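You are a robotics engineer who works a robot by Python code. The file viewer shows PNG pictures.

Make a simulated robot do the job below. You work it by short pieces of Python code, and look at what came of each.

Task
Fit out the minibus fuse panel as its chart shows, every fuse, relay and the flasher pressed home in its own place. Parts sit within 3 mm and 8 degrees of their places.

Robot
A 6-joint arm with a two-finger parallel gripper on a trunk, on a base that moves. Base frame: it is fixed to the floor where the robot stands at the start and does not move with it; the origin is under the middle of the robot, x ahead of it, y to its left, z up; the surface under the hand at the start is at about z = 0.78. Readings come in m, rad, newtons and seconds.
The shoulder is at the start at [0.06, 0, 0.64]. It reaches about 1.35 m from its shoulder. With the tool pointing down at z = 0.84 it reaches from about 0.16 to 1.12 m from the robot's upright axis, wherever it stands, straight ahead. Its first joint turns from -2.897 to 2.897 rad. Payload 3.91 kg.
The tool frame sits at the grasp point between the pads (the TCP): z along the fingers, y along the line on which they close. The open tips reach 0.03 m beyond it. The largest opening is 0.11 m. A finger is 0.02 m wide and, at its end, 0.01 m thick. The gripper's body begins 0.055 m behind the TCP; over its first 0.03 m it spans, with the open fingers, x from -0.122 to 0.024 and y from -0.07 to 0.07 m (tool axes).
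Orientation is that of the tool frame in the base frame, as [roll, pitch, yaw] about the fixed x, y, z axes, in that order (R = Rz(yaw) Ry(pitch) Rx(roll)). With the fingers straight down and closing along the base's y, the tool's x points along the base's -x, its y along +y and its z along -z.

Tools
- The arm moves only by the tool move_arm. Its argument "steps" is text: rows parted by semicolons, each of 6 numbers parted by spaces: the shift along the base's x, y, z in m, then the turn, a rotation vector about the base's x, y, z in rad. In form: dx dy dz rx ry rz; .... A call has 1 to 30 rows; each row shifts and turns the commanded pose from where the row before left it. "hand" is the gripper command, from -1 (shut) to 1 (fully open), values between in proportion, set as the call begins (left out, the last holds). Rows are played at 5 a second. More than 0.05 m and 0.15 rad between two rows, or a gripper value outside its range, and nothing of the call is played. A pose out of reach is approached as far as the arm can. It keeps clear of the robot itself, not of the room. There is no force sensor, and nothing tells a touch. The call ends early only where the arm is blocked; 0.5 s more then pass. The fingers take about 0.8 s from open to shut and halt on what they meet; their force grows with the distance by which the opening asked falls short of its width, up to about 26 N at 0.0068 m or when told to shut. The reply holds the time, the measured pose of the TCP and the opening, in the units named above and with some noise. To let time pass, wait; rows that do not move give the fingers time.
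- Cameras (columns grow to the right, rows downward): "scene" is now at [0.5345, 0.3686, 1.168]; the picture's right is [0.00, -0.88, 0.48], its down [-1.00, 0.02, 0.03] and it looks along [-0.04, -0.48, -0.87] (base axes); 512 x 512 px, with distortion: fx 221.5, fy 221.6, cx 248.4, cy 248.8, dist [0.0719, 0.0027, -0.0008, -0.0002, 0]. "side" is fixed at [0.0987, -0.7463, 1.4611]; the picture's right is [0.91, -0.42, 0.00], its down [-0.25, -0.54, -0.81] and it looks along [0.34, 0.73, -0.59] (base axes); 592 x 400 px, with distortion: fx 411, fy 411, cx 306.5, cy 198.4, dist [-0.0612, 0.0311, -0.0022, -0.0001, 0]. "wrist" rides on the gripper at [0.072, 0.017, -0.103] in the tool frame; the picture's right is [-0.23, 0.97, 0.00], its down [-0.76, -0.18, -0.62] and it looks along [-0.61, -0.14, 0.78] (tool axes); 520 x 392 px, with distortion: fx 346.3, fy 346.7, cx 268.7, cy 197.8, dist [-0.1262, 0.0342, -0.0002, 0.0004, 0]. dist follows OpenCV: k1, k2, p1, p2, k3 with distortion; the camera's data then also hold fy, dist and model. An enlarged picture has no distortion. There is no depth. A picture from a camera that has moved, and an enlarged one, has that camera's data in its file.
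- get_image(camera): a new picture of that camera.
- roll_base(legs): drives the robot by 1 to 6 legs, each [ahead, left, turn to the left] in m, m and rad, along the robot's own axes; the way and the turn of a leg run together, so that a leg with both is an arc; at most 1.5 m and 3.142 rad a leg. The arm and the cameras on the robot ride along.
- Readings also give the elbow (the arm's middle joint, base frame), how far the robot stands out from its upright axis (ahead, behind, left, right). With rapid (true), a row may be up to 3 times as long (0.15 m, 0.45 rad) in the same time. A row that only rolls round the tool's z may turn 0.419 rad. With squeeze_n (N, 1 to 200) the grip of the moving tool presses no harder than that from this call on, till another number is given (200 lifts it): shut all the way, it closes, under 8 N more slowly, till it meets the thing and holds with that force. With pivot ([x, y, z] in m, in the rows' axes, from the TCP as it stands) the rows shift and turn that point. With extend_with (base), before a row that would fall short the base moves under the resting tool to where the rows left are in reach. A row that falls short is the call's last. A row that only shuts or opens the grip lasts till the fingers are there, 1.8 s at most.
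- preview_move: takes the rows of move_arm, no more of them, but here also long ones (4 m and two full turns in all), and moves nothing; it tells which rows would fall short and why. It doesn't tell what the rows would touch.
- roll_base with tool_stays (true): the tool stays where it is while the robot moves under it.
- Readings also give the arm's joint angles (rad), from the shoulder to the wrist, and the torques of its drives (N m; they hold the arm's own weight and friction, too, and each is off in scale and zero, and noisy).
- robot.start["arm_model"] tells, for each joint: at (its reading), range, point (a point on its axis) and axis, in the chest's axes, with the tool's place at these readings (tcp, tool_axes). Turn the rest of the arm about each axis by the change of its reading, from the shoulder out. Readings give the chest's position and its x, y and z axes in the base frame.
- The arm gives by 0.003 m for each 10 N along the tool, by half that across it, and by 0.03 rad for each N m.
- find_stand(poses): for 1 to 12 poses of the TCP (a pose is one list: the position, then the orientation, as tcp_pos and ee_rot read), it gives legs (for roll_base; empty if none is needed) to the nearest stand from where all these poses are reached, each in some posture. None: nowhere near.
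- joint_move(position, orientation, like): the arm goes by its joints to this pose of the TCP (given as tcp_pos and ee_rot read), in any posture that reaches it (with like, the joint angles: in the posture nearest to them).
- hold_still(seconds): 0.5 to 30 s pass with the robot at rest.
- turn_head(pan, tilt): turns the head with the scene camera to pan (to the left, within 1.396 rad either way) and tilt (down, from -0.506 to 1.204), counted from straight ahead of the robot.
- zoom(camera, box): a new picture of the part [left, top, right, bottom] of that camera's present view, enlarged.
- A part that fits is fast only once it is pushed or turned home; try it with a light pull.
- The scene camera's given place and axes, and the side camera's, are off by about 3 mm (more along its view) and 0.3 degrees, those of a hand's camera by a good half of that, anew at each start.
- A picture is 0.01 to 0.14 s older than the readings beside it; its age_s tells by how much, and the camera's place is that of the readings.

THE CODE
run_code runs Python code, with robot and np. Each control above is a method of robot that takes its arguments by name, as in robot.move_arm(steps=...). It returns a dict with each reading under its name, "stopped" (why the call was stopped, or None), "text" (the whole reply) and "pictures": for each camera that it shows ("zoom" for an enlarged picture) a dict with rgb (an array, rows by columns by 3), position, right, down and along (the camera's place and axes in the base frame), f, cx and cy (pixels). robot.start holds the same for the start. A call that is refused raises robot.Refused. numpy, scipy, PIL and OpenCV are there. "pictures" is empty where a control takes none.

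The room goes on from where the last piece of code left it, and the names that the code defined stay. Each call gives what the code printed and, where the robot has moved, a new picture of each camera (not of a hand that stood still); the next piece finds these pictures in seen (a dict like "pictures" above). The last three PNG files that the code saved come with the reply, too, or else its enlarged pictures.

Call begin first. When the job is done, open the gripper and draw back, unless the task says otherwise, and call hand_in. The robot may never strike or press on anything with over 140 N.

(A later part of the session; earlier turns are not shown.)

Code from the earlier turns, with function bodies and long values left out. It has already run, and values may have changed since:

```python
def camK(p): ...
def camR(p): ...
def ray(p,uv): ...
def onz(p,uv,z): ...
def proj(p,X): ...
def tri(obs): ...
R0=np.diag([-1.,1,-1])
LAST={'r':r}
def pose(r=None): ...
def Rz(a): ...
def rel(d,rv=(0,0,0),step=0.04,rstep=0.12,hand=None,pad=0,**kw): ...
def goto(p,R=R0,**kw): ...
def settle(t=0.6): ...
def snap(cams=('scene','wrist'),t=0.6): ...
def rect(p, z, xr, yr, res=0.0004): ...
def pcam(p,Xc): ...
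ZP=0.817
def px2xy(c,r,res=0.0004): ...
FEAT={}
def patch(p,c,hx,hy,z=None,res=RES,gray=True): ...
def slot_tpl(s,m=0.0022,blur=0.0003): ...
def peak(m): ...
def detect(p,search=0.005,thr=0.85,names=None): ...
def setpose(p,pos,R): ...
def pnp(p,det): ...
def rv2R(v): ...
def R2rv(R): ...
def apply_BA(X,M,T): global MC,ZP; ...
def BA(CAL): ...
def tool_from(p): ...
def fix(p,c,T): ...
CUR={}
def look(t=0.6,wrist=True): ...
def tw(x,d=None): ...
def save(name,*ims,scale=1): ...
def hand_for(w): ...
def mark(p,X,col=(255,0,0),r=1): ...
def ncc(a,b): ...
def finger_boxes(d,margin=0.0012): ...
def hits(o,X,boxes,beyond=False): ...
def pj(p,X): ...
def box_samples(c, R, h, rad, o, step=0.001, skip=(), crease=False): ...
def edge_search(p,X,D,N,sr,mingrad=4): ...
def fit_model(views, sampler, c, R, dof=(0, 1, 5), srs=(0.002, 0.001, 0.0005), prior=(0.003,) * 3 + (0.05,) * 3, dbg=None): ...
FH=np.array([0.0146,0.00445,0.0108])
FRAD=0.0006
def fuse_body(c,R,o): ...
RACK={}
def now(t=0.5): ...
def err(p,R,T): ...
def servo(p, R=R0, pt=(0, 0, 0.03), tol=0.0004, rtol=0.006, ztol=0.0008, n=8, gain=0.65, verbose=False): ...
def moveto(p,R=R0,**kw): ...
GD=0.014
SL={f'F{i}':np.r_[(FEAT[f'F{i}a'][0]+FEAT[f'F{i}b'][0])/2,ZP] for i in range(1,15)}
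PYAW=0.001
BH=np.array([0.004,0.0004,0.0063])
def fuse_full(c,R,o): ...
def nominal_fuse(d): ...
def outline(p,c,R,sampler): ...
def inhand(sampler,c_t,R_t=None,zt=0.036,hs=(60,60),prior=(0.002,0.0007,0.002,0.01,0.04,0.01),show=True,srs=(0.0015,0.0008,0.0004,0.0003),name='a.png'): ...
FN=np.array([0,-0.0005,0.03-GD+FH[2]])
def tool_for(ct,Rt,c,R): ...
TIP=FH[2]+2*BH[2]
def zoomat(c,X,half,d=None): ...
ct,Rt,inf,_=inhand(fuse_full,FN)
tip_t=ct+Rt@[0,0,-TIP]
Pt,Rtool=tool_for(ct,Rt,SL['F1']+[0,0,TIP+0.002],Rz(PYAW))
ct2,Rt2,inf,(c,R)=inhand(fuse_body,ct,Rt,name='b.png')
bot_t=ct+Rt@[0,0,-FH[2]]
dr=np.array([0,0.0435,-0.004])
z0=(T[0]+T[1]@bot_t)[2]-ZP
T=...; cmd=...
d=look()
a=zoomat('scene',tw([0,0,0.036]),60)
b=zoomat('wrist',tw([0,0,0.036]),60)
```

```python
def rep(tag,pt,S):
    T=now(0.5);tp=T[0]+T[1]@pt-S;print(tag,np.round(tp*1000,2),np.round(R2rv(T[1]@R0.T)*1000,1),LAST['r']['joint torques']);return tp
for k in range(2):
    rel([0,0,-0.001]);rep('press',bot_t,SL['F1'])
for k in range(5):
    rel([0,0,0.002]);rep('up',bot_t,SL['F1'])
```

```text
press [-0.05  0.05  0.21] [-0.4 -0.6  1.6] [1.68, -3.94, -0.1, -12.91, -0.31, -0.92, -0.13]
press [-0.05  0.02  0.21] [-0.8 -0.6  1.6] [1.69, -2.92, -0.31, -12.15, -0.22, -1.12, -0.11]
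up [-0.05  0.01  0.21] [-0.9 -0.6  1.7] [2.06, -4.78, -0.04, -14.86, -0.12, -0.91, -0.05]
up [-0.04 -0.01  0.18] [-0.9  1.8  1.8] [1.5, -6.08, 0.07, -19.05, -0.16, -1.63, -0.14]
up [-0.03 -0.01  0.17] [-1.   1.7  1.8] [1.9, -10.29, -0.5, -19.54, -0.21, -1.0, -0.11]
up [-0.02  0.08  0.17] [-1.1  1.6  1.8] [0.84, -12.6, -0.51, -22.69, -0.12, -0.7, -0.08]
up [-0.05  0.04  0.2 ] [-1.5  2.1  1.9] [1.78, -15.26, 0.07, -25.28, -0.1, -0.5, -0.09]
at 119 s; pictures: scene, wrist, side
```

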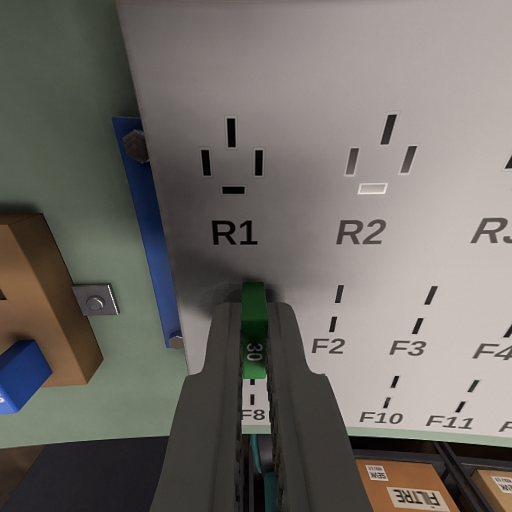

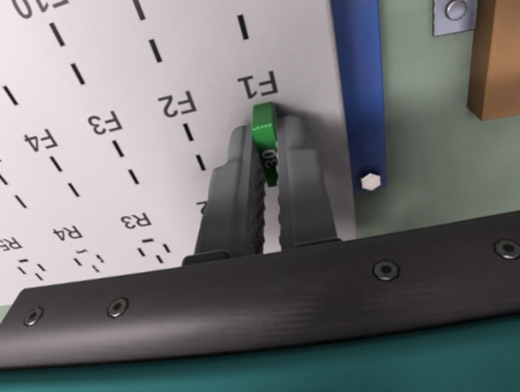

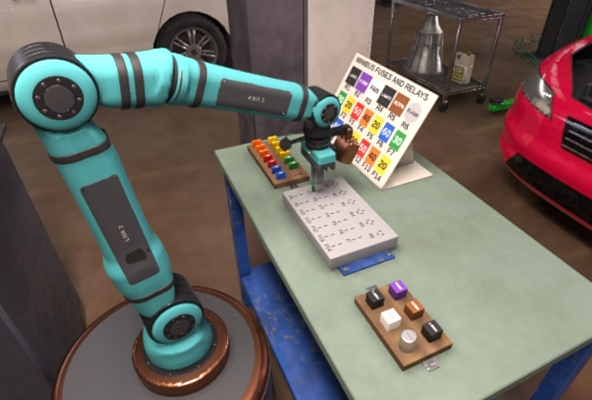

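```python
rel([0,0,-0.003]);rep('neutral',bot_t,SL['F1'])
rel([0,0,0],hand=hand_for(0.021),pad=3);rep('open',bot_t,SL['F1'])
rel([0,0,0.03],step=0.01)
def fuse_all(c,R,o):return box_samples(c,R,FH,FRAD,o)
def check_fuse(name,show=True):
    d=look(0.6);c0=SL[name]+[0,0,FH[2]];a=zoomat('scene',c0,48);b=zoomat('wrist',c0,48);dbg=[];fb=finger_boxes(d)
    c,R,inf=fit_model([(a,fb),(b,fb)],fuse_all,c0,Rz(PYAW),dof=range(6),srs=(0.0015,0.0008,0.0004),prior=(0.002,0.002,0.002,0.02,0.02,0.02),dbg=dbg)
    if show:save('c.png',*dbg,scale=1.2)
    return np.round((c-c0)*1000,2),np.round(R2rv(R),3),inf
print(check_fuse('F1'))
```

```text
neutral [-0.04  0.06  0.18] [-1.4  1.8  1.9] [1.55, -10.78, 0.07, -20.97, -0.04, -0.72, -0.17]
open [ 0.85  0.14 -0.85] [-1.5 -5.9  1.9] [0.79, -12.78, -0.08, -20.69, 0.13, 0.1, -0.1]
(array([ 0.46,  0.03, -0.09]), array([ 0.002,  0.022, -0.002]), {'n': 206, 'inl': 0.96, 'med': 0.44})
at 123 s; pictures: scene, wrist, side, c.png
```

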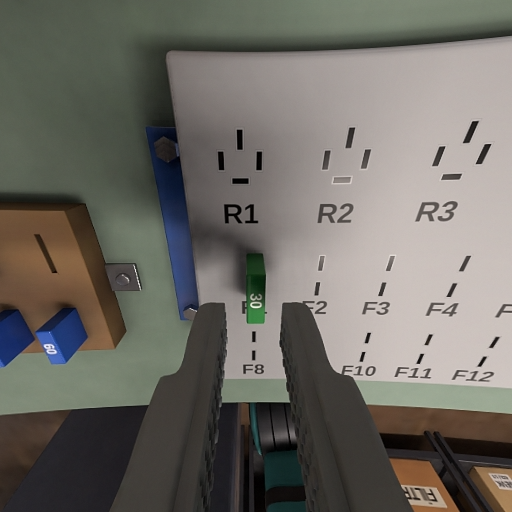

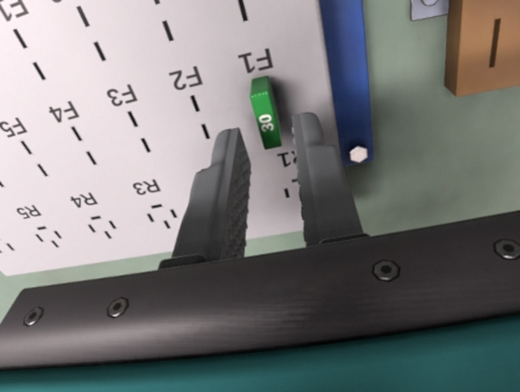

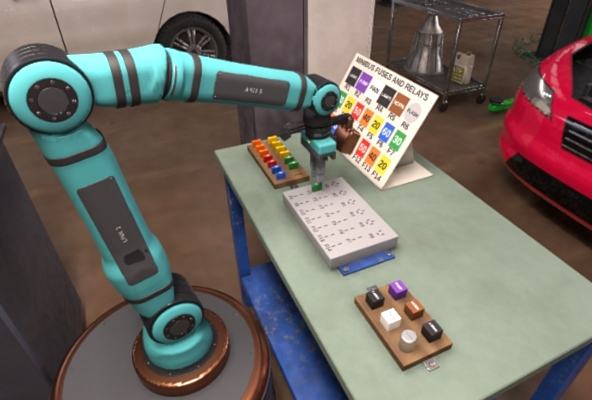

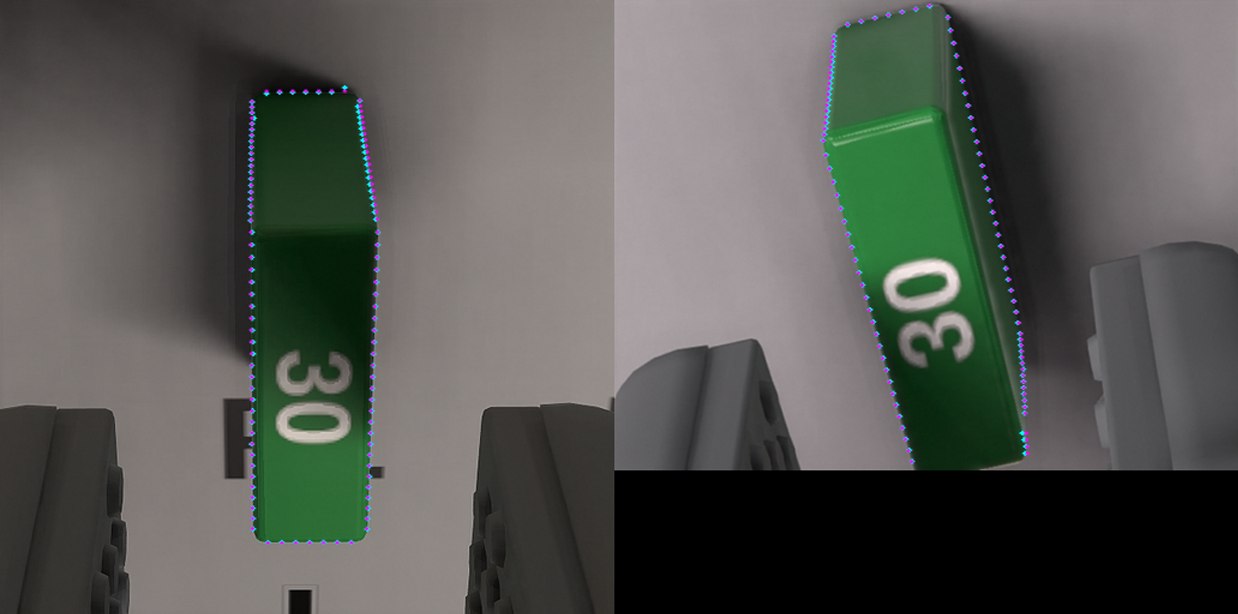

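```python
d=look(0);c0=SL['F1']+[0,0,FH[2]];a=zoomat('scene',c0,52);b=zoomat('wrist',c0,62);fb=finger_boxes(d)
for hx in(0.0144,0.0146,0.0148):
  for hz in(0.0106,0.0108,0.011,0.0112):
    hh=np.array([hx,0.00445,hz])
    c,R,inf=fit_model([(a,fb),(b,fb)],lambda c,R,o:box_samples(c,R,hh,FRAD,o),c0,Rz(PYAW),dof=range(6),srs=(0.001,0.0005,0.0004),prior=(0.002,0.002,0.002,0.02,0.05,0.02))
    print(hx,hz,np.round((c-SL['F1']-[0,0,hz])*1000,2),np.round(R2rv(R),3),inf)
save('a.png',a,b,scale=1.3)
```

```text
0.0144 0.0106 [0.3  0.03 0.23] [ 0.003  0.034 -0.002] {'n': 209, 'inl': 0.96, 'med': 0.45}
0.0144 0.0108 [ 0.34  0.02 -0.15] [ 0.001  0.024 -0.001] {'n': 215, 'inl': 0.99, 'med': 0.46}
0.0144 0.011 [ 0.34  0.01 -0.46] [-0.001  0.011 -0.001] {'n': 215, 'inl': 0.98, 'med': 0.4}
0.0144 0.0112 [ 0.35  0.   -0.79] [-0.002 -0.002  0.   ] {'n': 218, 'inl': 0.96, 'med': 0.47}
0.0146 0.0106 [0.32 0.02 0.1 ] [ 0.002  0.007 -0.001] {'n': 210, 'inl': 0.96, 'med': 0.41}
0.0146 0.0108 [ 0.29  0.01 -0.19] [ 0.001 -0.012  0.   ] {'n': 214, 'inl': 0.93, 'med': 0.42}
0.0146 0.011 [ 0.32 -0.01 -0.55] [-0.001 -0.026  0.001] {'n': 213, 'inl': 0.91, 'med': 0.39}
0.0146 0.0112 [ 0.33 -0.02 -0.89] [-0.002 -0.04   0.002] {'n': 215, 'inl': 0.9, 'med': 0.41}
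0.0148 0.0106 [ 0.22 -0.    0.07] [ 0.002 -0.044  0.002] {'n': 209, 'inl': 0.92, 'med': 0.39}
0.0148 0.0108 [ 0.25 -0.01 -0.27] [ 0.001 -0.054  0.002] {'n': 213, 'inl': 0.9, 'med': 0.43}
0.0148 0.011 [ 0.26 -0.03 -0.6 ] [-0.001 -0.068  0.003] {'n': 209, 'inl': 0.91, 'med': 0.42}
0.0148 0.0112 [ 0.29 -0.04 -0.96] [-0.003 -0.079  0.004] {'n': 208, 'inl': 0.91, 'med': 0.42}
at 123 s; pictures: a.png
```

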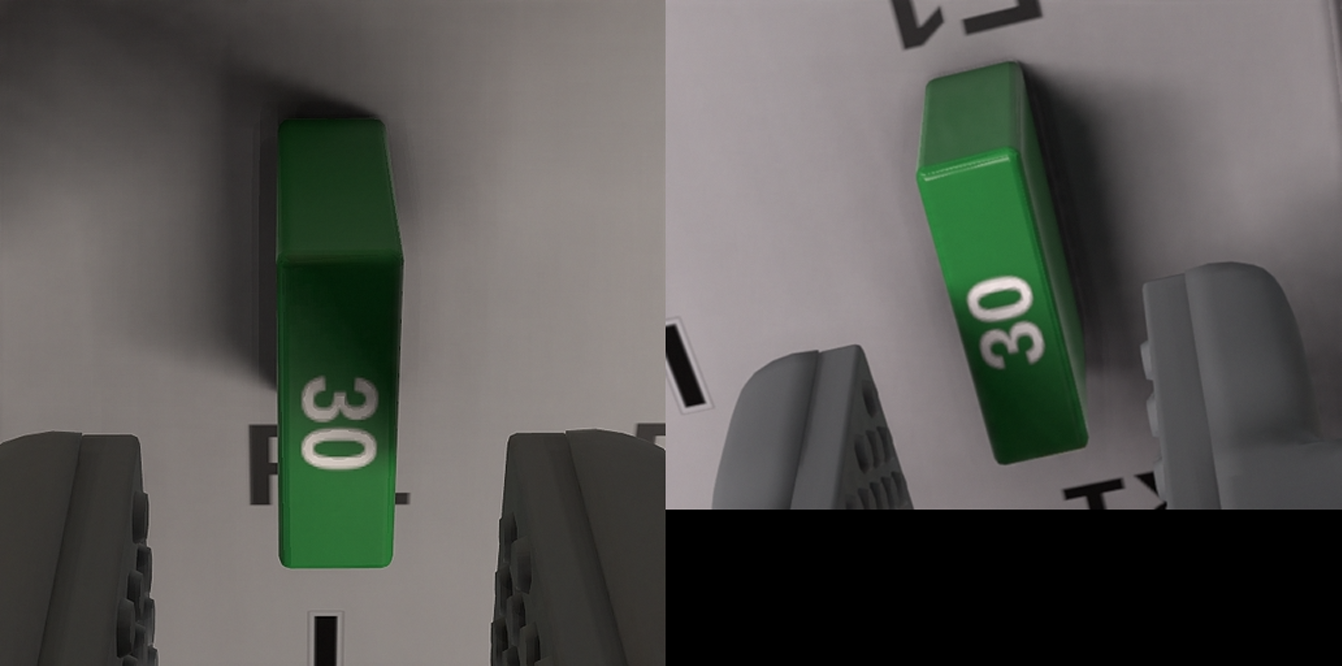

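```python
ZT=0.918
class Halt(Exception):pass
def travel(xy,R=R0,z=None,hand=None):
    z=z or ZT;T=now(0)
    if T[0][2]<z-0.004: rel([0,0,z-T[0][2]],step=0.02)
    r=moveto([xy[0],xy[1],z],R,hand=hand,pad=1)
    if r['stopped']:raise Halt('stopped')
HELD={}
def pick_fuse(key):
    f_=RACK[key];g=np.r_[f_['c'][:2]+[0,0.0003],0.8196-GD+0.03]
    travel(g,hand=hand_for(0.021))
    moveto(g+[0,0,0.02],step=0.02);servo(g+[0,0,0.02],tol=0.0008,ztol=0.002,rtol=0.01)
    moveto(g,step=0.007);T,ep,er,k=servo(g,tol=0.0005,ztol=0.0008,rtol=0.005)
    if np.abs(ep).max()>0.001:raise Halt(f'pick pose off {ep}')
    rel([0,0,0],hand=-1,pad=2);T=now(0.5);op=LAST['r']['opening']
    if not 0.007<op<0.0095:raise Halt(f'opening {op}')
    ct=T[1].T@(f_['c']-T[0]);ct[1]=-0.0003
    HELD.update(ct=ct,Rt=R0.T@rv2R([0,-R2rv(T[1]@R0.T)[1],0]),amp=f_['amp']);f_['gone']=True
    rel([0,0,0.018],step=0.004);T1=now(0.5)
    if T1[0][2]-T[0][2]<0.016:raise Halt('lift lag')
    print('picked',key,f_['amp'],'open',op,np.round(ct*1000,2))
def insert(S,Rpart,ct,Rt,hb,pin,maxlag=0.009,endlag=0.0068,verbose=False,tol=0.0003):
    # hb: centre-to-base distance, pin: pin length
    tip_t=ct+Rt@[0,0,-hb-pin];bot_t=ct+Rt@[0,0,-hb]
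    Pt,Rtool=tool_for(ct,Rt,S+[0,0,hb+pin+0.002],Rpart)
    moveto(Pt+[0,0,0.001],Rtool,step=0.005)
    T,ep,er,k=servo(Pt,Rtool,tip_t,tol=tol,rtol=0.005,n=12)
    if np.abs(ep[:2]).max()>0.0005:raise Halt(f'align {ep}')
    z=Pt[2]-ep[2];h0=(T[0]+T[1]@bot_t-S)[2];cmd=0;log=[];tq0=np.array(LAST['r']['joint torques'])
    for k in range(25):
        st=0.002 if k<8 else 0.0015
        rel([0,0,-st]);cmd+=st;T=now(0.5);b=T[0]+T[1]@bot_t-S;lag=b[2]-(h0-cmd);tq=np.array(LAST['r']['joint torques'])-tq0
        log.append((round(b[2]*1000,1),round(lag*1000,1)))
        if verbose:print(np.round(b*1000,2),round(lag*1000,2),np.round(R2rv(T[1]@Rtool.T)*1000,1),np.round(tq,1))
        if b[2]>pin-0.002 and lag>0.0035:
            rel([0,0,lag+0.004],step=0.004);print(log);raise Halt('did not enter')
        if b[2]<0.0007 and lag>=endlag:break
        if lag>maxlag:print(log);raise Halt('stuck')
    print('align',np.round(ep*1000,2),'h,lag',log,'end',np.round(b*1000,2),'tq',np.round(tq,1))
    return bot_t,lag
def pull_release(S,bot_t,lag,w,up=0.03,pull=0.0025):
    T=now(0);h1=(T[0]+T[1]@bot_t-S)[2]
    rel([0,0,lag+pull],step=0.003);T=now(0.5);h2=(T[0]+T[1]@bot_t-S)[2];print('pull test: rose',round((h2-h1)*1000,2),'mm',LAST['r']['joint torques'])
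    if h2-h1>0.0005:raise Halt('not fast')
    rel([0,0,-pull-0.0003]);rel([0,0,0],hand=hand_for(w),pad=3);rel([0,0,up],step=0.008)
def check_fuse(name,show='c.png'):
    d=look(0.6);c0=SL[name]+[0,0,FH[2]];a=zoomat('scene',c0,52);b=zoomat('wrist',c0,62);dbg=[];fb=finger_boxes(d)
    c,R,inf=fit_model([(a,fb),(b,fb)],fuse_all,c0,Rz(PYAW),dof=range(6),srs=(0.0015,0.0008,0.0004),prior=(0.002,0.002,0.002,0.02,0.01,0.02),dbg=dbg)
    if show:save(show,*dbg)
    print('check',name,np.round((c-c0)*1000,2),np.round(R2rv(R),3),inf)
    if np.abs(c-c0).max()>0.0009:raise Halt('check')
CHART=dict(zip([f'F{i}' for i in range(1,15)],[30,20,50,40,20,60,30,40,60,30,20,50,40,20]))
def place_fuse(name,verbose=False):
    assert CHART[name]==HELD['amp']
    S=SL[name];travel(S);moveto(S+[0,0,0.063],step=0.015)
    ct,Rt,inf,_=inhand(fuse_full,HELD['ct'],HELD['Rt'],zt=0.032,hs=(66,66),prior=(0.002,0.0007,0.002,0.002,0.001,0.002))
    print('in hand',np.round(ct*1000,2),np.round(R2rv(R0@Rt),3),inf)
    if np.abs(ct-HELD['ct']).max()>0.0012 or inf['inl']<0.7:raise Halt('in-hand odd')
    bot_t,lag=insert(S,Rz(PYAW),ct,Rt,FH[2],2*BH[2],verbose=verbose)
    pull_release(S,bot_t,lag,0.021);check_fuse(name)
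RACK[(0,6)]['gone']=True
pick_fuse((0,3));place_fuse('F2',True)
```

```text
picked (0, 3) 20 open 0.0079 [-0.1  -0.3  27.72]
in hand [-0.03 -0.39 27.3 ] [-0.     0.002 -0.004] {'n': 157, 'inl': 0.94, 'med': 0.41}
[ 0.12 -0.77 11.83] -0.8 [ 3.2  0.3 -0.4] [-0.5 -0.9  1.   0.3 -0.1  0.1 -0.1]
[-0.09 -0.15 10.33] -0.3 [ 5.6  0.3 -0.9] [ 0.8  0.6  0.6  0.2 -0.5  0.1 -0. ]
[-0.13 -0.09  9.28] 0.65 [ 3.7 -0.5 -0.9] [ 0.2  1.4  0.2  0.8 -0.3  0.2  0.1]
[-0.1  -0.14  7.16] 0.53 [ 3.1 -0.8 -0.9] [-0.4  0.5  0.3  1.8 -0.2 -0.   0. ]
[-0.09 -0.08  6.15] 1.52 [ 3.2 -1.  -1.6] [-0.1  1.9  0.7  2.8 -0.3  0.1  0. ]
[-0.07 -0.08  5.03] 2.4 [ 3.3 -1.2 -1.6] [ 0.3  3.8 -0.1  4.3 -0.2 -0.  -0. ]
[-0.07 -0.08  4.13] 3.5 [ 3.3 -1.3 -1.5] [-0.5  4.7  0.7  5.5 -0.3 -0.1 -0. ]
[ 0.13 -0.08  2.23] 3.6 [ 3.3 -1.2 -1.5] [-0.2  3.   0.4  4.3 -0.2 -0.1 -0. ]
[ 0.23 -0.09  0.43] 3.3 [ 3.2 -1.3 -1.5] [-0.2  4.2  0.7  4.  -0.3 -0.2  0.1]
[ 0.12 -0.09 -0.03] 4.34 [ 3.2 -5.  -1.5] [-0.4  2.8 -0.1  6.4 -0.2  0.7  0. ]
[ 0.11 -0.1  -0.14] 5.73 [ 3.1 -2.3 -1.4] [ 0.1  5.6  0.3  6.7 -0.2  0.1  0. ]
[ 0.08 -0.12 -0.19] 7.18 [ 6.7 -4.5 -1.5] [ 0.8  6.9  1.2 10.3 -0.8  0.6 -0.1]
align [ 0.09 -0.06 -0.03] h,lag [(np.float64(11.8), np.float64(-0.8)), (np.float64(10.3), np.float64(-0.3)), (np.float64(9.3), np.float64(0.6)), (np.float64(7.2), np.float64(0.5)), (np.float64(6.1), np.float64(1.5)), (np.float64(5.0), np.float64(2.4)), (np.float64(4.1), np.float64(3.5)), (np.float64(2.2), np.float64(3.6)), (np.float64(0.4), np.float64(3.3)), (np.float64(-0.0), np.float64(4.3)), (np.float64(-0.1), np.float64(5.7)), (np.float64(-0.2), np.float64(7.2))] end [ 0.08 -0.12 -0.19] tq [ 0.8  6.9  1.2 10.3 -0.8  0.6 -0.1]
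pull test: rose 0.17 mm [0.75, -15.71, -0.09, -22.19, 0.09, 1.08, -0.09]
check F2 [-0.01 -0.07 -0.14] [ 0.002 -0.004 -0.001] {'n': 216, 'inl': 0.98, 'med': 0.32}
at 165 s; pictures: scene, wrist, side, a.png, c.png
```

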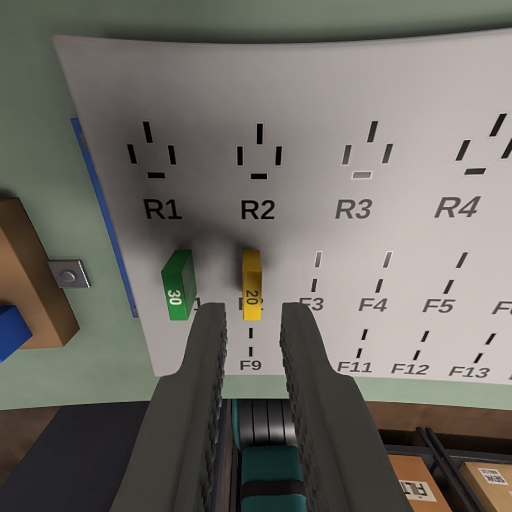

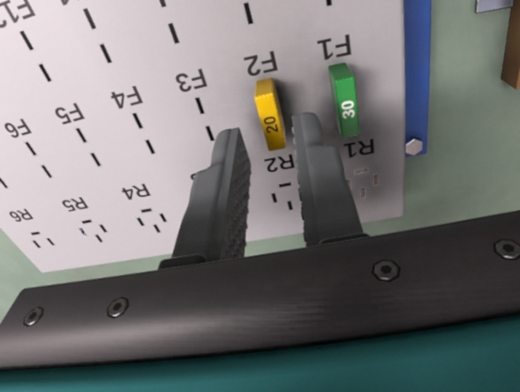

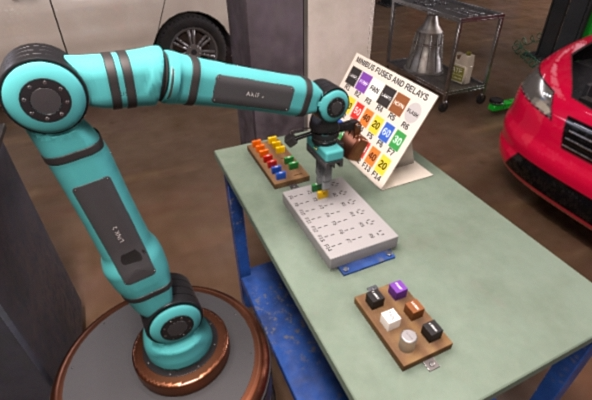

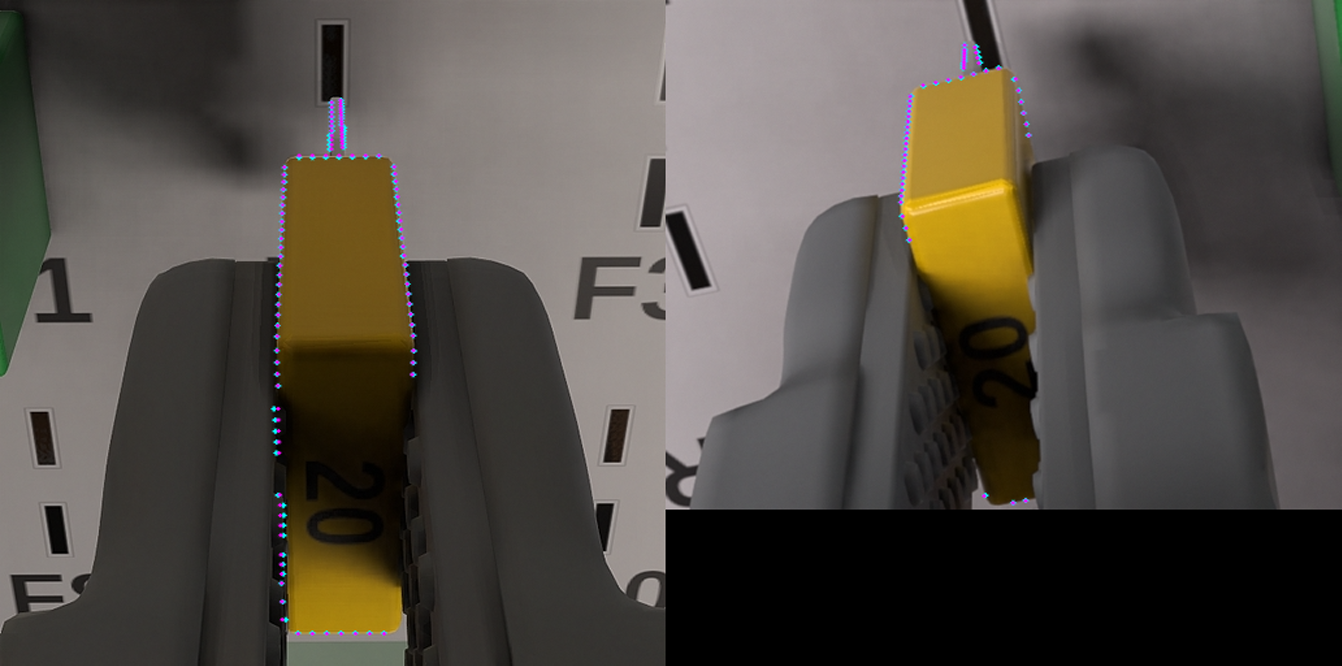

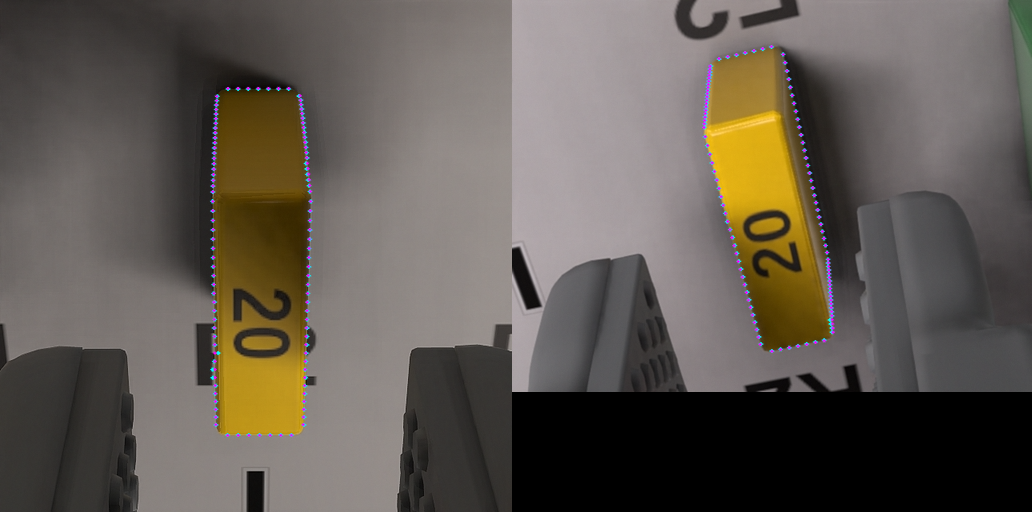

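```python
np.set_printoptions(legacy='1.25',precision=4,suppress=True,linewidth=160)
pick_fuse((1,4));place_fuse('F3')
pick_fuse((1,2));place_fuse('F4')
```

```text
picked (1, 4) 50 open 0.0079 [ 0.05 -0.3  26.57]
in hand [ 0.06 -0.35 26.77] [-0.001  0.    -0.007] {'n': 150, 'inl': 0.95, 'med': 0.52}
align [-0.23  0.15 -0.35] h,lag [(12.2, -0.8), (10.9, -0.0), (9.5, 0.6), (7.4, 0.5), (6.5, 1.5), (5.3, 2.4), (4.4, 3.4), (2.6, 3.6), (1.0, 3.5), (-0.0, 4.0), (-0.1, 5.4), (-0.1, 7.0)] end [ 0.23 -0.04 -0.08] tq [ 0.6  8.1  0.   8.5 -0.1 -0.2 -0. ]
pull test: rose 0.04 mm [-0.06, -15.39, -0.23, -23.62, 0.61, 0.18, -0.12]
check F3 [ 0.18 -0.01 -0.23] [ 0.004 -0.01  -0.   ] {'n': 215, 'inl': 0.94, 'med': 0.5}
picked (1, 2) 40 open 0.0079 [-0.08 -0.3  26.81]
in hand [-0.12 -0.37 27.04] [-0.    -0.002 -0.005] {'n': 154, 'inl': 0.94, 'med': 0.51}
align [-0.06  0.24  0.22] h,lag [(12.3, -0.1), (10.9, 0.5), (9.6, 1.2), (7.5, 1.1), (6.1, 1.8), (5.6, 3.2), (4.6, 4.2), (4.0, 5.6), (1.2, 4.3), (0.0, 4.6), (-0.0, 6.1), (-0.2, 7.5)] end [ 0.1  -0.   -0.15] tq [-0.4  8.4  0.2  9.2 -0.1 -0.4 -0.1]
pull test: rose 0.22 mm [1.36, -17.49, 0.15, -25.23, 0.06, 0.16, -0.12]
check F4 [ 0.1   0.   -0.06] [ 0.003 -0.001 -0.001] {'n': 216, 'inl': 0.95, 'med': 0.38}
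at 256 s; pictures: scene, wrist, side, a.png, c.png
```

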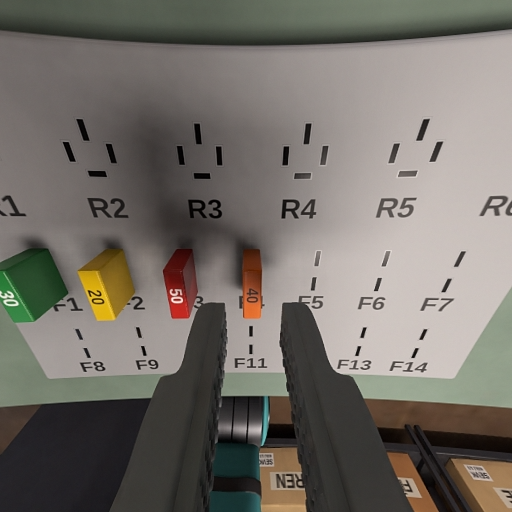

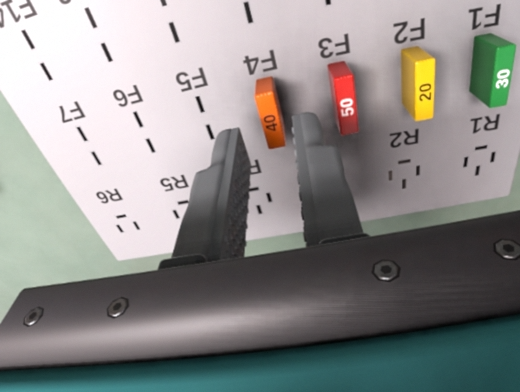

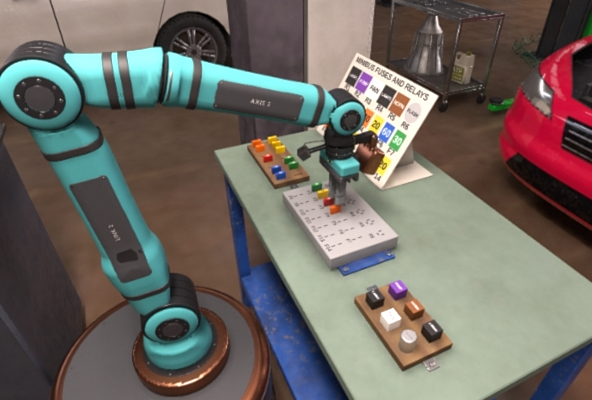

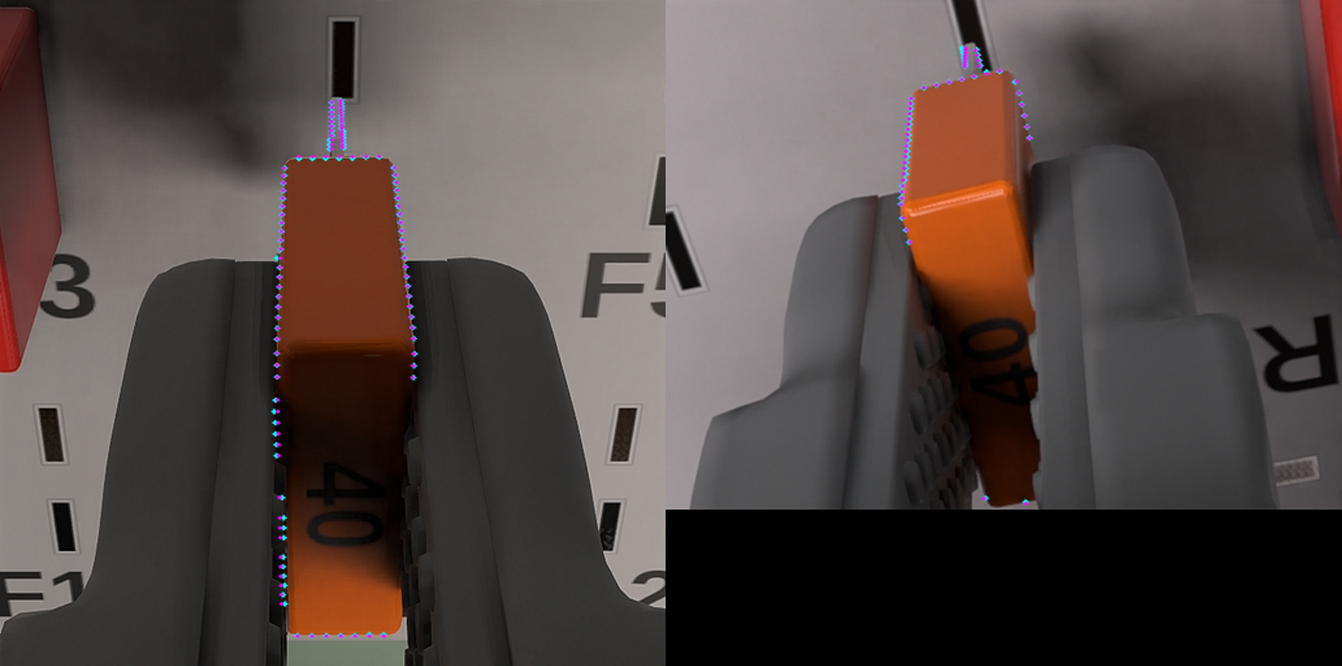

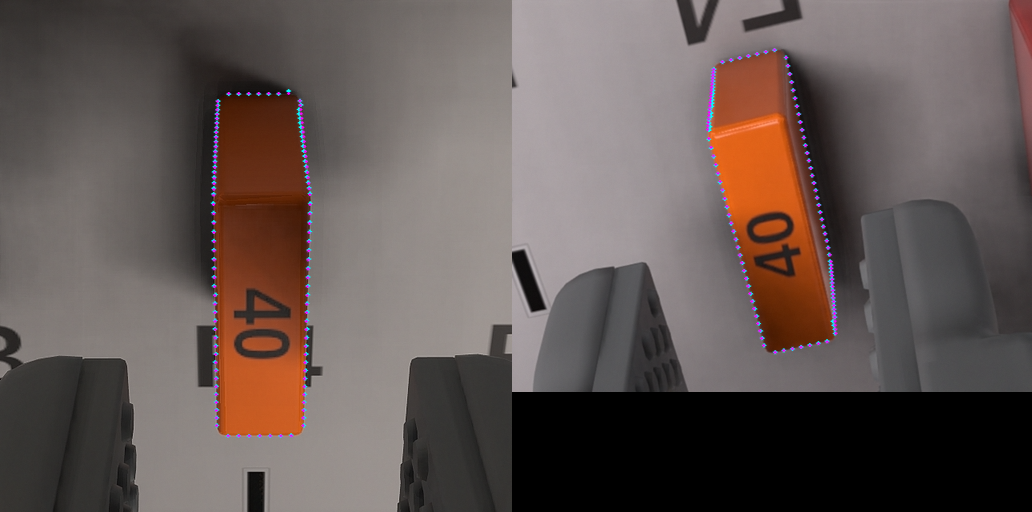

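```python
pick_fuse((0,2));place_fuse('F5')
pick_fuse((1,6));place_fuse('F6')
pick_fuse((0,5));place_fuse('F7')
```

```text
picked (0, 2) 20 open 0.008 [ 0.11 -0.3  26.63]
in hand [-0.03 -0.39 26.85] [-0.001 -0.004 -0.004] {'n': 155, 'inl': 0.96, 'med': 0.44}
align [ 0.07 -0.12  0.03] h,lag [(12.5, -0.1), (10.3, -0.3), (9.2, 0.7), (8.3, 1.7), (6.3, 1.7), (5.4, 2.9), (4.4, 3.9), (2.5, 3.9), (0.6, 3.6), (-0.1, 4.3), (-0.1, 5.8), (-0.2, 7.2)] end [-0.1  -0.02 -0.19] tq [-0.5  8.2 -0.   8.7 -0.1 -0.2  0.1]
pull test: rose 0.09 mm [1.91, -17.39, -0.17, -25.76, 0.0, 0.2, -0.12]
check F5 [-0.15  0.11 -0.08] [ 0.002 -0.006 -0.001] {'n': 216, 'inl': 0.99, 'med': 0.26}
picked (1, 6) 60 open 0.0078 [ 0.08 -0.3  26.84]
in hand [ 0.16 -0.38 27.02] [-0.001  0.001 -0.005] {'n': 157, 'inl': 0.91, 'med': 0.6}
align [-0.11 -0.29  0.29] h,lag [(12.2, -0.1), (10.5, 0.2), (9.4, 1.1), (7.4, 1.1), (6.5, 2.2), (5.3, 3.0), (4.3, 4.0), (1.4, 3.1), (-0.1, 3.1), (-0.1, 4.6), (-0.1, 6.1), (-0.1, 7.6)] end [ 0.34  0.1  -0.11] tq [-0.1  8.7 -0.1 10.5 -0.  -0.5 -0.1]
pull test: rose 0.07 mm [2.09, -18.59, -0.1, -25.7, 0.07, 0.19, -0.12]
check F6 [ 0.35  0.16 -0.09] [-0.002 -0.005 -0.001] {'n': 216, 'inl': 0.94, 'med': 0.44}
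picked (0, 5) 30 open 0.008 [ 0.23 -0.3  27.1 ]
in hand [ 0.08 -0.35 27.29] [-0.002 -0.    -0.007] {'n': 153, 'inl': 0.93, 'med': 0.58}
align [-0.17  0.23  0.4 ] h,lag [(12.1, -0.1), (10.6, 0.4), (9.5, 1.3), (7.3, 1.1), (6.0, 1.8), (5.3, 3.1), (4.5, 4.3), (1.6, 3.4), (0.4, 3.7), (-0.0, 4.7), (-0.1, 6.2), (-0.1, 7.7)] end [ 0.06  0.05 -0.12] tq [-0.1  8.8 -0.3  8.8 -0.1 -0.7  0.1]
pull test: rose 0.11 mm [1.82, -17.81, 0.19, -23.51, -0.2, -0.05, -0.15]
check F7 [-0.02  0.08 -0.17] [ 0.005 -0.004 -0.001] {'n': 216, 'inl': 0.94, 'med': 0.41}
at 384 s; pictures: scene, wrist, side, a.png, c.png
```

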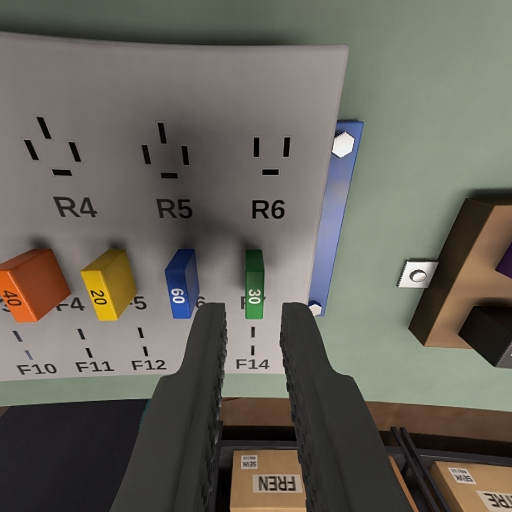

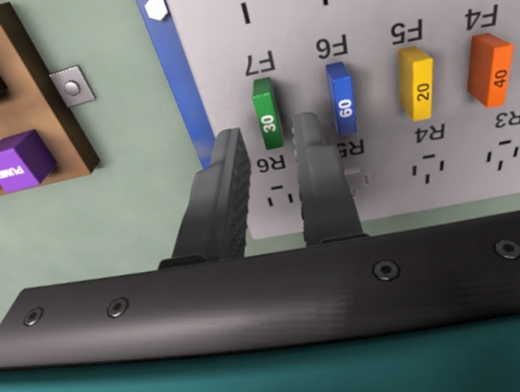

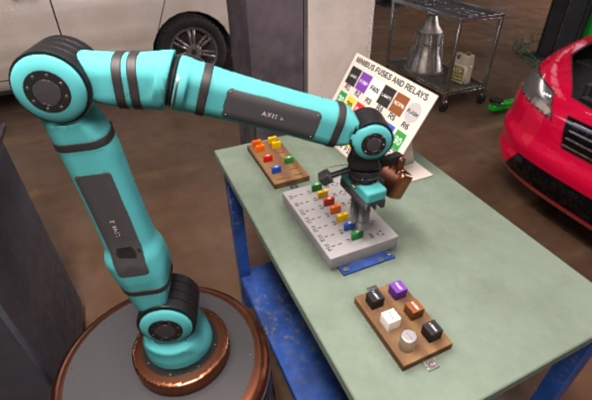

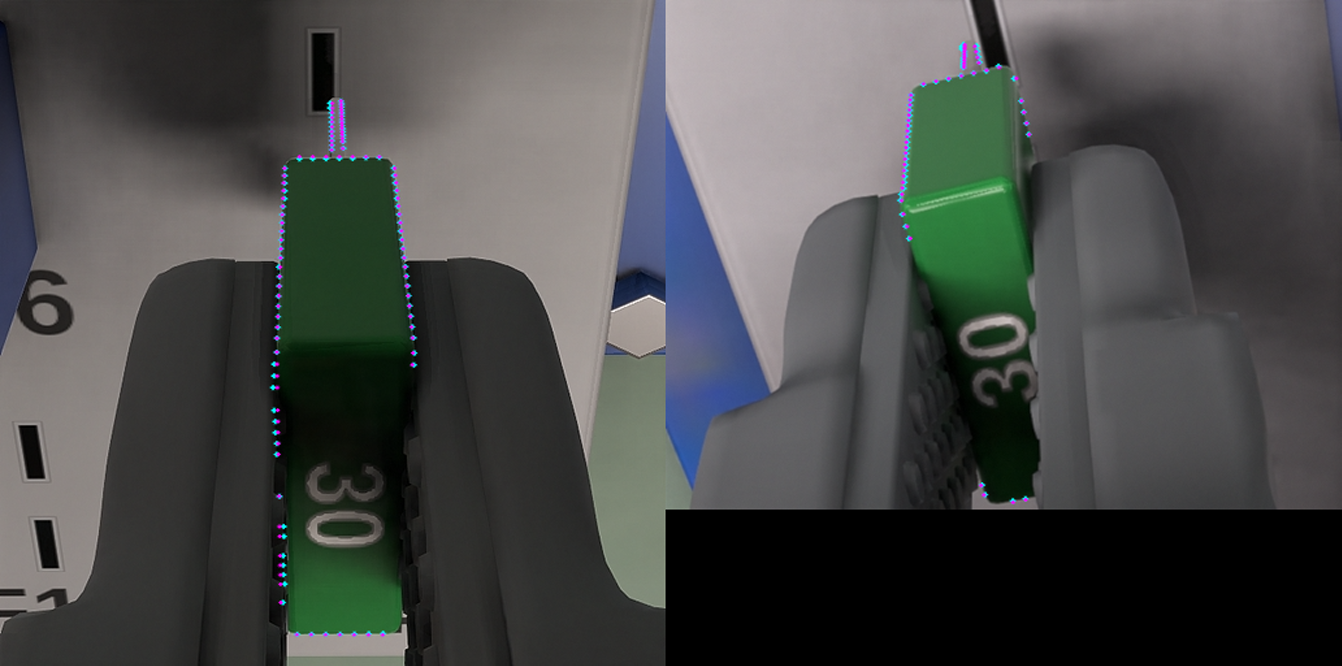

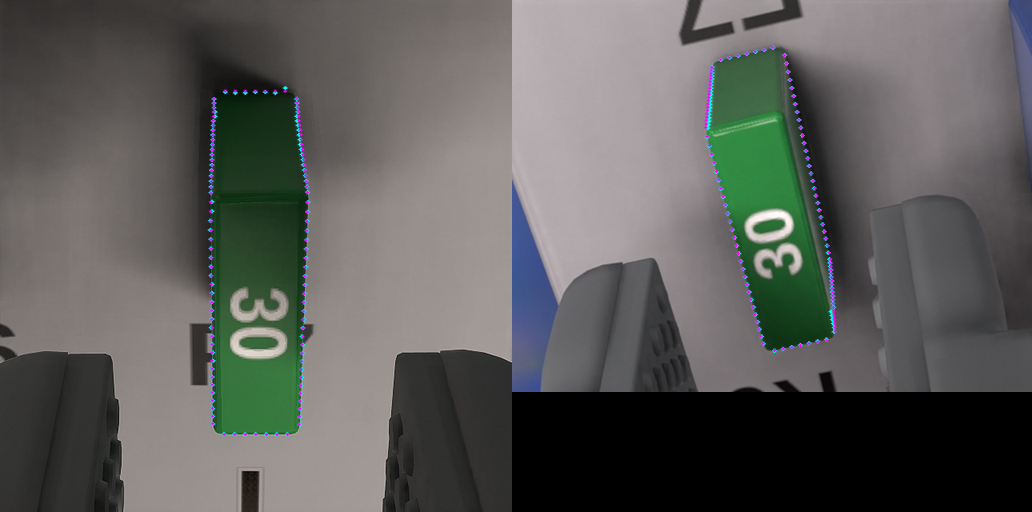

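```python
pick_fuse((1,1));place_fuse('F8')
pick_fuse((1,5));place_fuse('F9')
pick_fuse((0,4));place_fuse('F10')
```

```text
picked (1, 1) 40 open 0.0081 [ 0.01 -0.3  27.22]
in hand [ 0.   -0.39 26.88] [-0.001 -0.002 -0.004] {'n': 159, 'inl': 0.94, 'med': 0.55}
align [-0.11  0.06  0.11] h,lag [(12.5, -0.0), (10.8, 0.3), (9.7, 1.2), (8.4, 1.9), (6.2, 1.8), (5.0, 2.5), (4.7, 4.2), (2.1, 3.7), (1.4, 4.4), (0.0, 4.5), (-0.0, 6.0), (-0.1, 7.4)] end [ 0.23 -0.07 -0.09] tq [ 0.3  8.7 -0.1 10.9 -0.  -0.2 -0.1]
pull test: rose 0.03 mm [1.5, -10.48, 0.09, -24.23, 0.1, 0.16, -0.07]
check F8 [ 0.25 -0.01 -0.17] [ 0.001  0.005 -0.001] {'n': 215, 'inl': 0.96, 'med': 0.37}
picked (1, 5) 60 open 0.0079 [-0.55 -0.3  26.97]
in hand [-0.54 -0.38 27.07] [-0.002 -0.001 -0.004] {'n': 156, 'inl': 0.94, 'med': 0.56}
align [-0.01  0.09  0.26] h,lag [(13.3, 1.0), (10.9, 0.6), (9.7, 1.3), (9.0, 2.6), (7.2, 2.8), (5.8, 3.4), (4.5, 4.2), (2.7, 4.3), (0.7, 3.8), (0.0, 4.7), (-0.0, 6.1), (-0.0, 7.6)] end [ 0.15 -0.17 -0.03] tq [ 1.2  6.9 -0.4  9.3 -0.9 -0.5 -0. ]
pull test: rose 0.09 mm [0.92, -11.11, -0.24, -25.42, -0.03, 0.29, -0.11]
check F9 [ 0.23  0.   -0.07] [-0.001  0.024 -0.003] {'n': 214, 'inl': 0.93, 'med': 0.46}
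picked (0, 4) 30 open 0.0077 [-0.16 -0.3  26.97]
in hand [-0.16 -0.39 27.04] [-0.002  0.004 -0.004] {'n': 157, 'inl': 0.92, 'med': 0.56}
align [-0.08  0.19  0.04] h,lag [(12.6, -0.0), (10.4, -0.1), (9.5, 0.9), (7.5, 0.9), (6.0, 1.4), (5.0, 2.5), (4.2, 3.6), (1.2, 2.6), (0.1, 3.0), (0.0, 4.5), (0.0, 6.0), (-0.0, 7.4)] end [-0.14 -0.14 -0.  ] tq [ 0.1  7.7 -0.2 12.4 -0.   0.3 -0.1]
pull test: rose -0.01 mm [1.8, -9.07, 0.15, -23.81, -0.02, 0.19, -0.19]
check F10 [-0.21 -0.04 -0.11] [ 0.    -0.01   0.001] {'n': 214, 'inl': 0.89, 'med': 0.54}
at 520 s; pictures: scene, wrist, side, a.png, c.png
```

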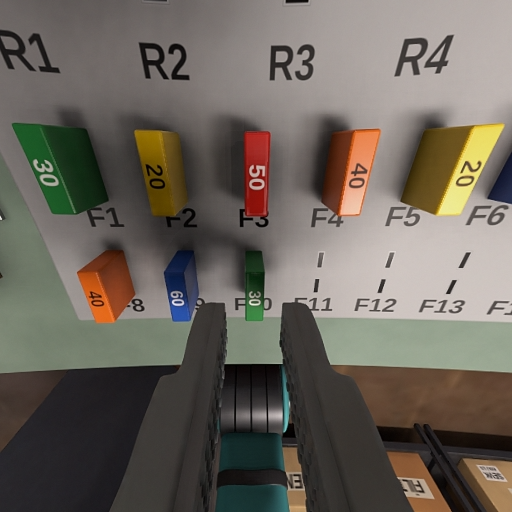

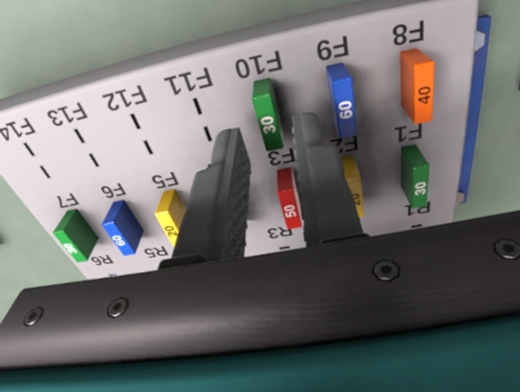

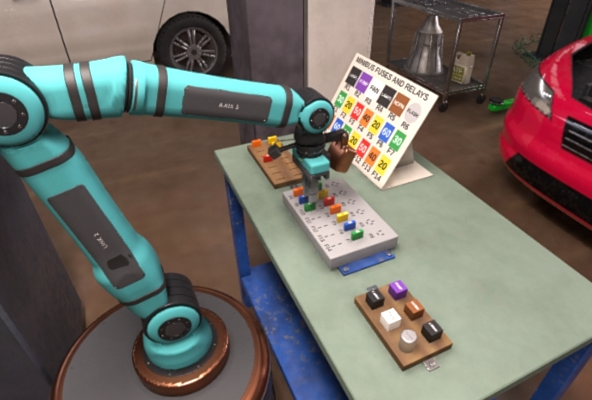

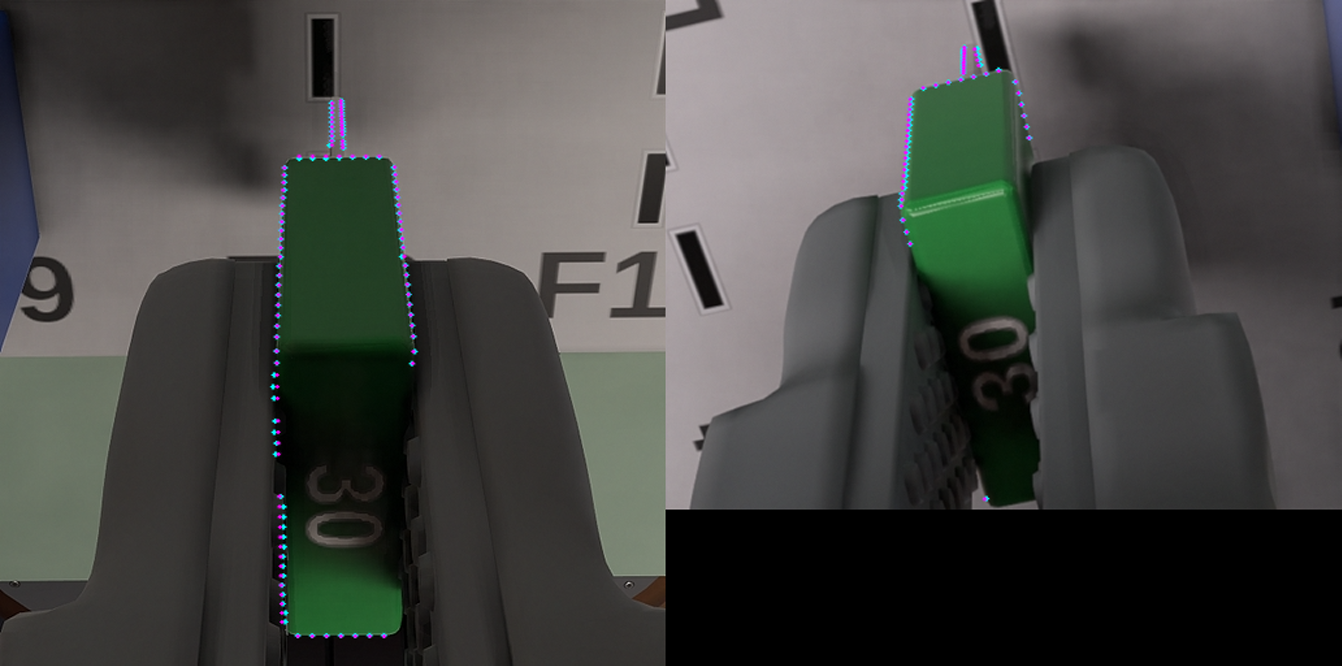

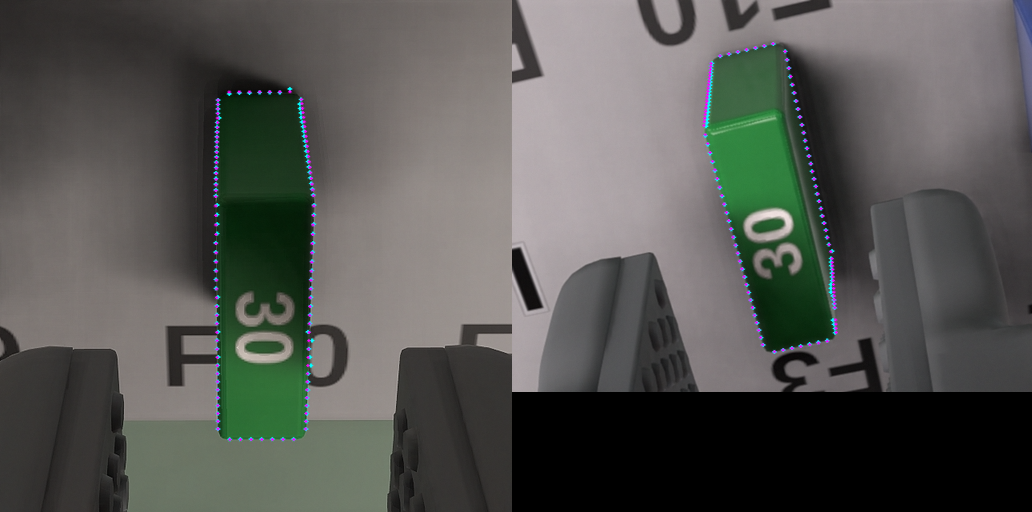

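```python
print([(k,v['amp']) for k,v in RACK.items() if not v.get('gone')])
pick_fuse((0,1));place_fuse('F11')
pick_fuse((1,3));place_fuse('F12')
pick_fuse((1,0));place_fuse('F13')
pick_fuse((0,0));place_fuse('F14')
```

```text
[((0, 0), 20), ((0, 1), 20), ((1, 0), 40), ((1, 3), 50)]
picked (0, 1) 20 open 0.0079 [ 0.07 -0.3  26.37]
in hand [-0.04 -0.4  26.54] [-0.001 -0.004 -0.004] {'n': 157, 'inl': 0.96, 'med': 0.43}
align [ 0.4   0.23 -0.69] h,lag [(13.3, 0.0), (11.3, 0.0), (10.0, 0.7), (8.4, 1.2), (6.6, 1.3), (5.3, 2.0), (4.4, 3.1), (1.3, 2.1), (0.3, 2.5), (-0.0, 3.7), (-0.1, 5.2), (-0.1, 6.6), (-0.1, 8.1)] end [ 0.35 -0.18 -0.13] tq [ 1.7 10.  -0.3 12.3 -0.5  0.  -0.2]
pull test: rose 0.13 mm [1.17, -8.72, -0.41, -22.05, -0.23, 0.26, -0.11]
check F11 [ 0.27 -0.11 -0.18] [ 0.006 -0.003 -0.001] {'n': 216, 'inl': 0.98, 'med': 0.31}
picked (1, 3) 50 open 0.0079 [-0.33 -0.3  26.97]
in hand [-0.27 -0.38 27.01] [-0.001 -0.006 -0.005] {'n': 157, 'inl': 0.94, 'med': 0.56}
align [ 0.18  0.14 -0.27] h,lag [(13.2, 0.3), (11.3, 0.4), (10.6, 1.7), (9.0, 2.2), (7.2, 2.3), (6.1, 3.3), (5.0, 4.1), (4.2, 5.3), (1.8, 4.4), (0.2, 4.3), (0.1, 5.7), (0.1, 7.2)] end [ 0.43 -0.01  0.08] tq [ 0.2  6.3  0.5  7.2 -0.  -0.3  0. ]
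pull test: rose -0.02 mm [1.43, -9.93, 0.21, -24.29, 0.05, 0.24, -0.18]
check F12 [ 0.47  0.04 -0.1 ] [ 0.002 -0.    -0.001] {'n': 215, 'inl': 0.95, 'med': 0.4}
picked (1, 0) 40 open 0.0078 [ 0.02 -0.3  26.49]
in hand [ 0.1  -0.39 26.67] [-0.001  0.001 -0.004] {'n': 155, 'inl': 0.93, 'med': 0.54}
align [0.05 0.01 0.43] h,lag [(13.2, 1.0), (11.3, 1.1), (9.7, 1.5), (8.5, 2.4), (6.8, 2.7), (5.9, 3.7), (5.0, 4.8), (2.3, 4.2), (0.5, 3.9), (-0.0, 4.8), (-0.0, 6.3), (-0.1, 7.8)] end [ 0.15 -0.01 -0.06] tq [ 0.3  7.5 -0.5  8.9  0.  -0.3 -0. ]
pull test: rose 0.04 mm [2.01, -12.67, 0.21, -25.3, -0.13, 0.1, -0.21]
check F13 [ 0.1   0.06 -0.13] [ 0.004  0.001 -0.001] {'n': 216, 'inl': 0.95, 'med': 0.4}
picked (0, 0) 20 open 0.008 [-0.52 -0.3  26.84]
in hand [-0.38 -0.39 27.05] [-0.001  0.002 -0.004] {'n': 159, 'inl': 0.96, 'med': 0.41}
align [-0.29 -0.46  0.04] h,lag [(12.9, 0.3), (11.2, 0.6), (10.2, 1.6), (8.7, 2.1), (6.8, 2.3), (5.5, 2.9), (4.9, 4.3), (2.4, 3.9), (0.7, 3.7), (0.1, 4.5), (-0.0, 5.9), (-0.0, 7.4)] end [-0.08  0.04 -0.02] tq [-0.4  7.7 -0.1 10.4 -0.2 -0.2 -0.1]
pull test: rose 0.06 mm [1.99, -13.39, -0.31, -25.44, -0.11, 0.13, -0.16]
check F14 [-0.12  0.04 -0.09] [ 0.004 -0.005 -0.001] {'n': 216, 'inl': 0.99, 'med': 0.32}
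at 708 s; pictures: scene, wrist, side, a.png, c.png
```

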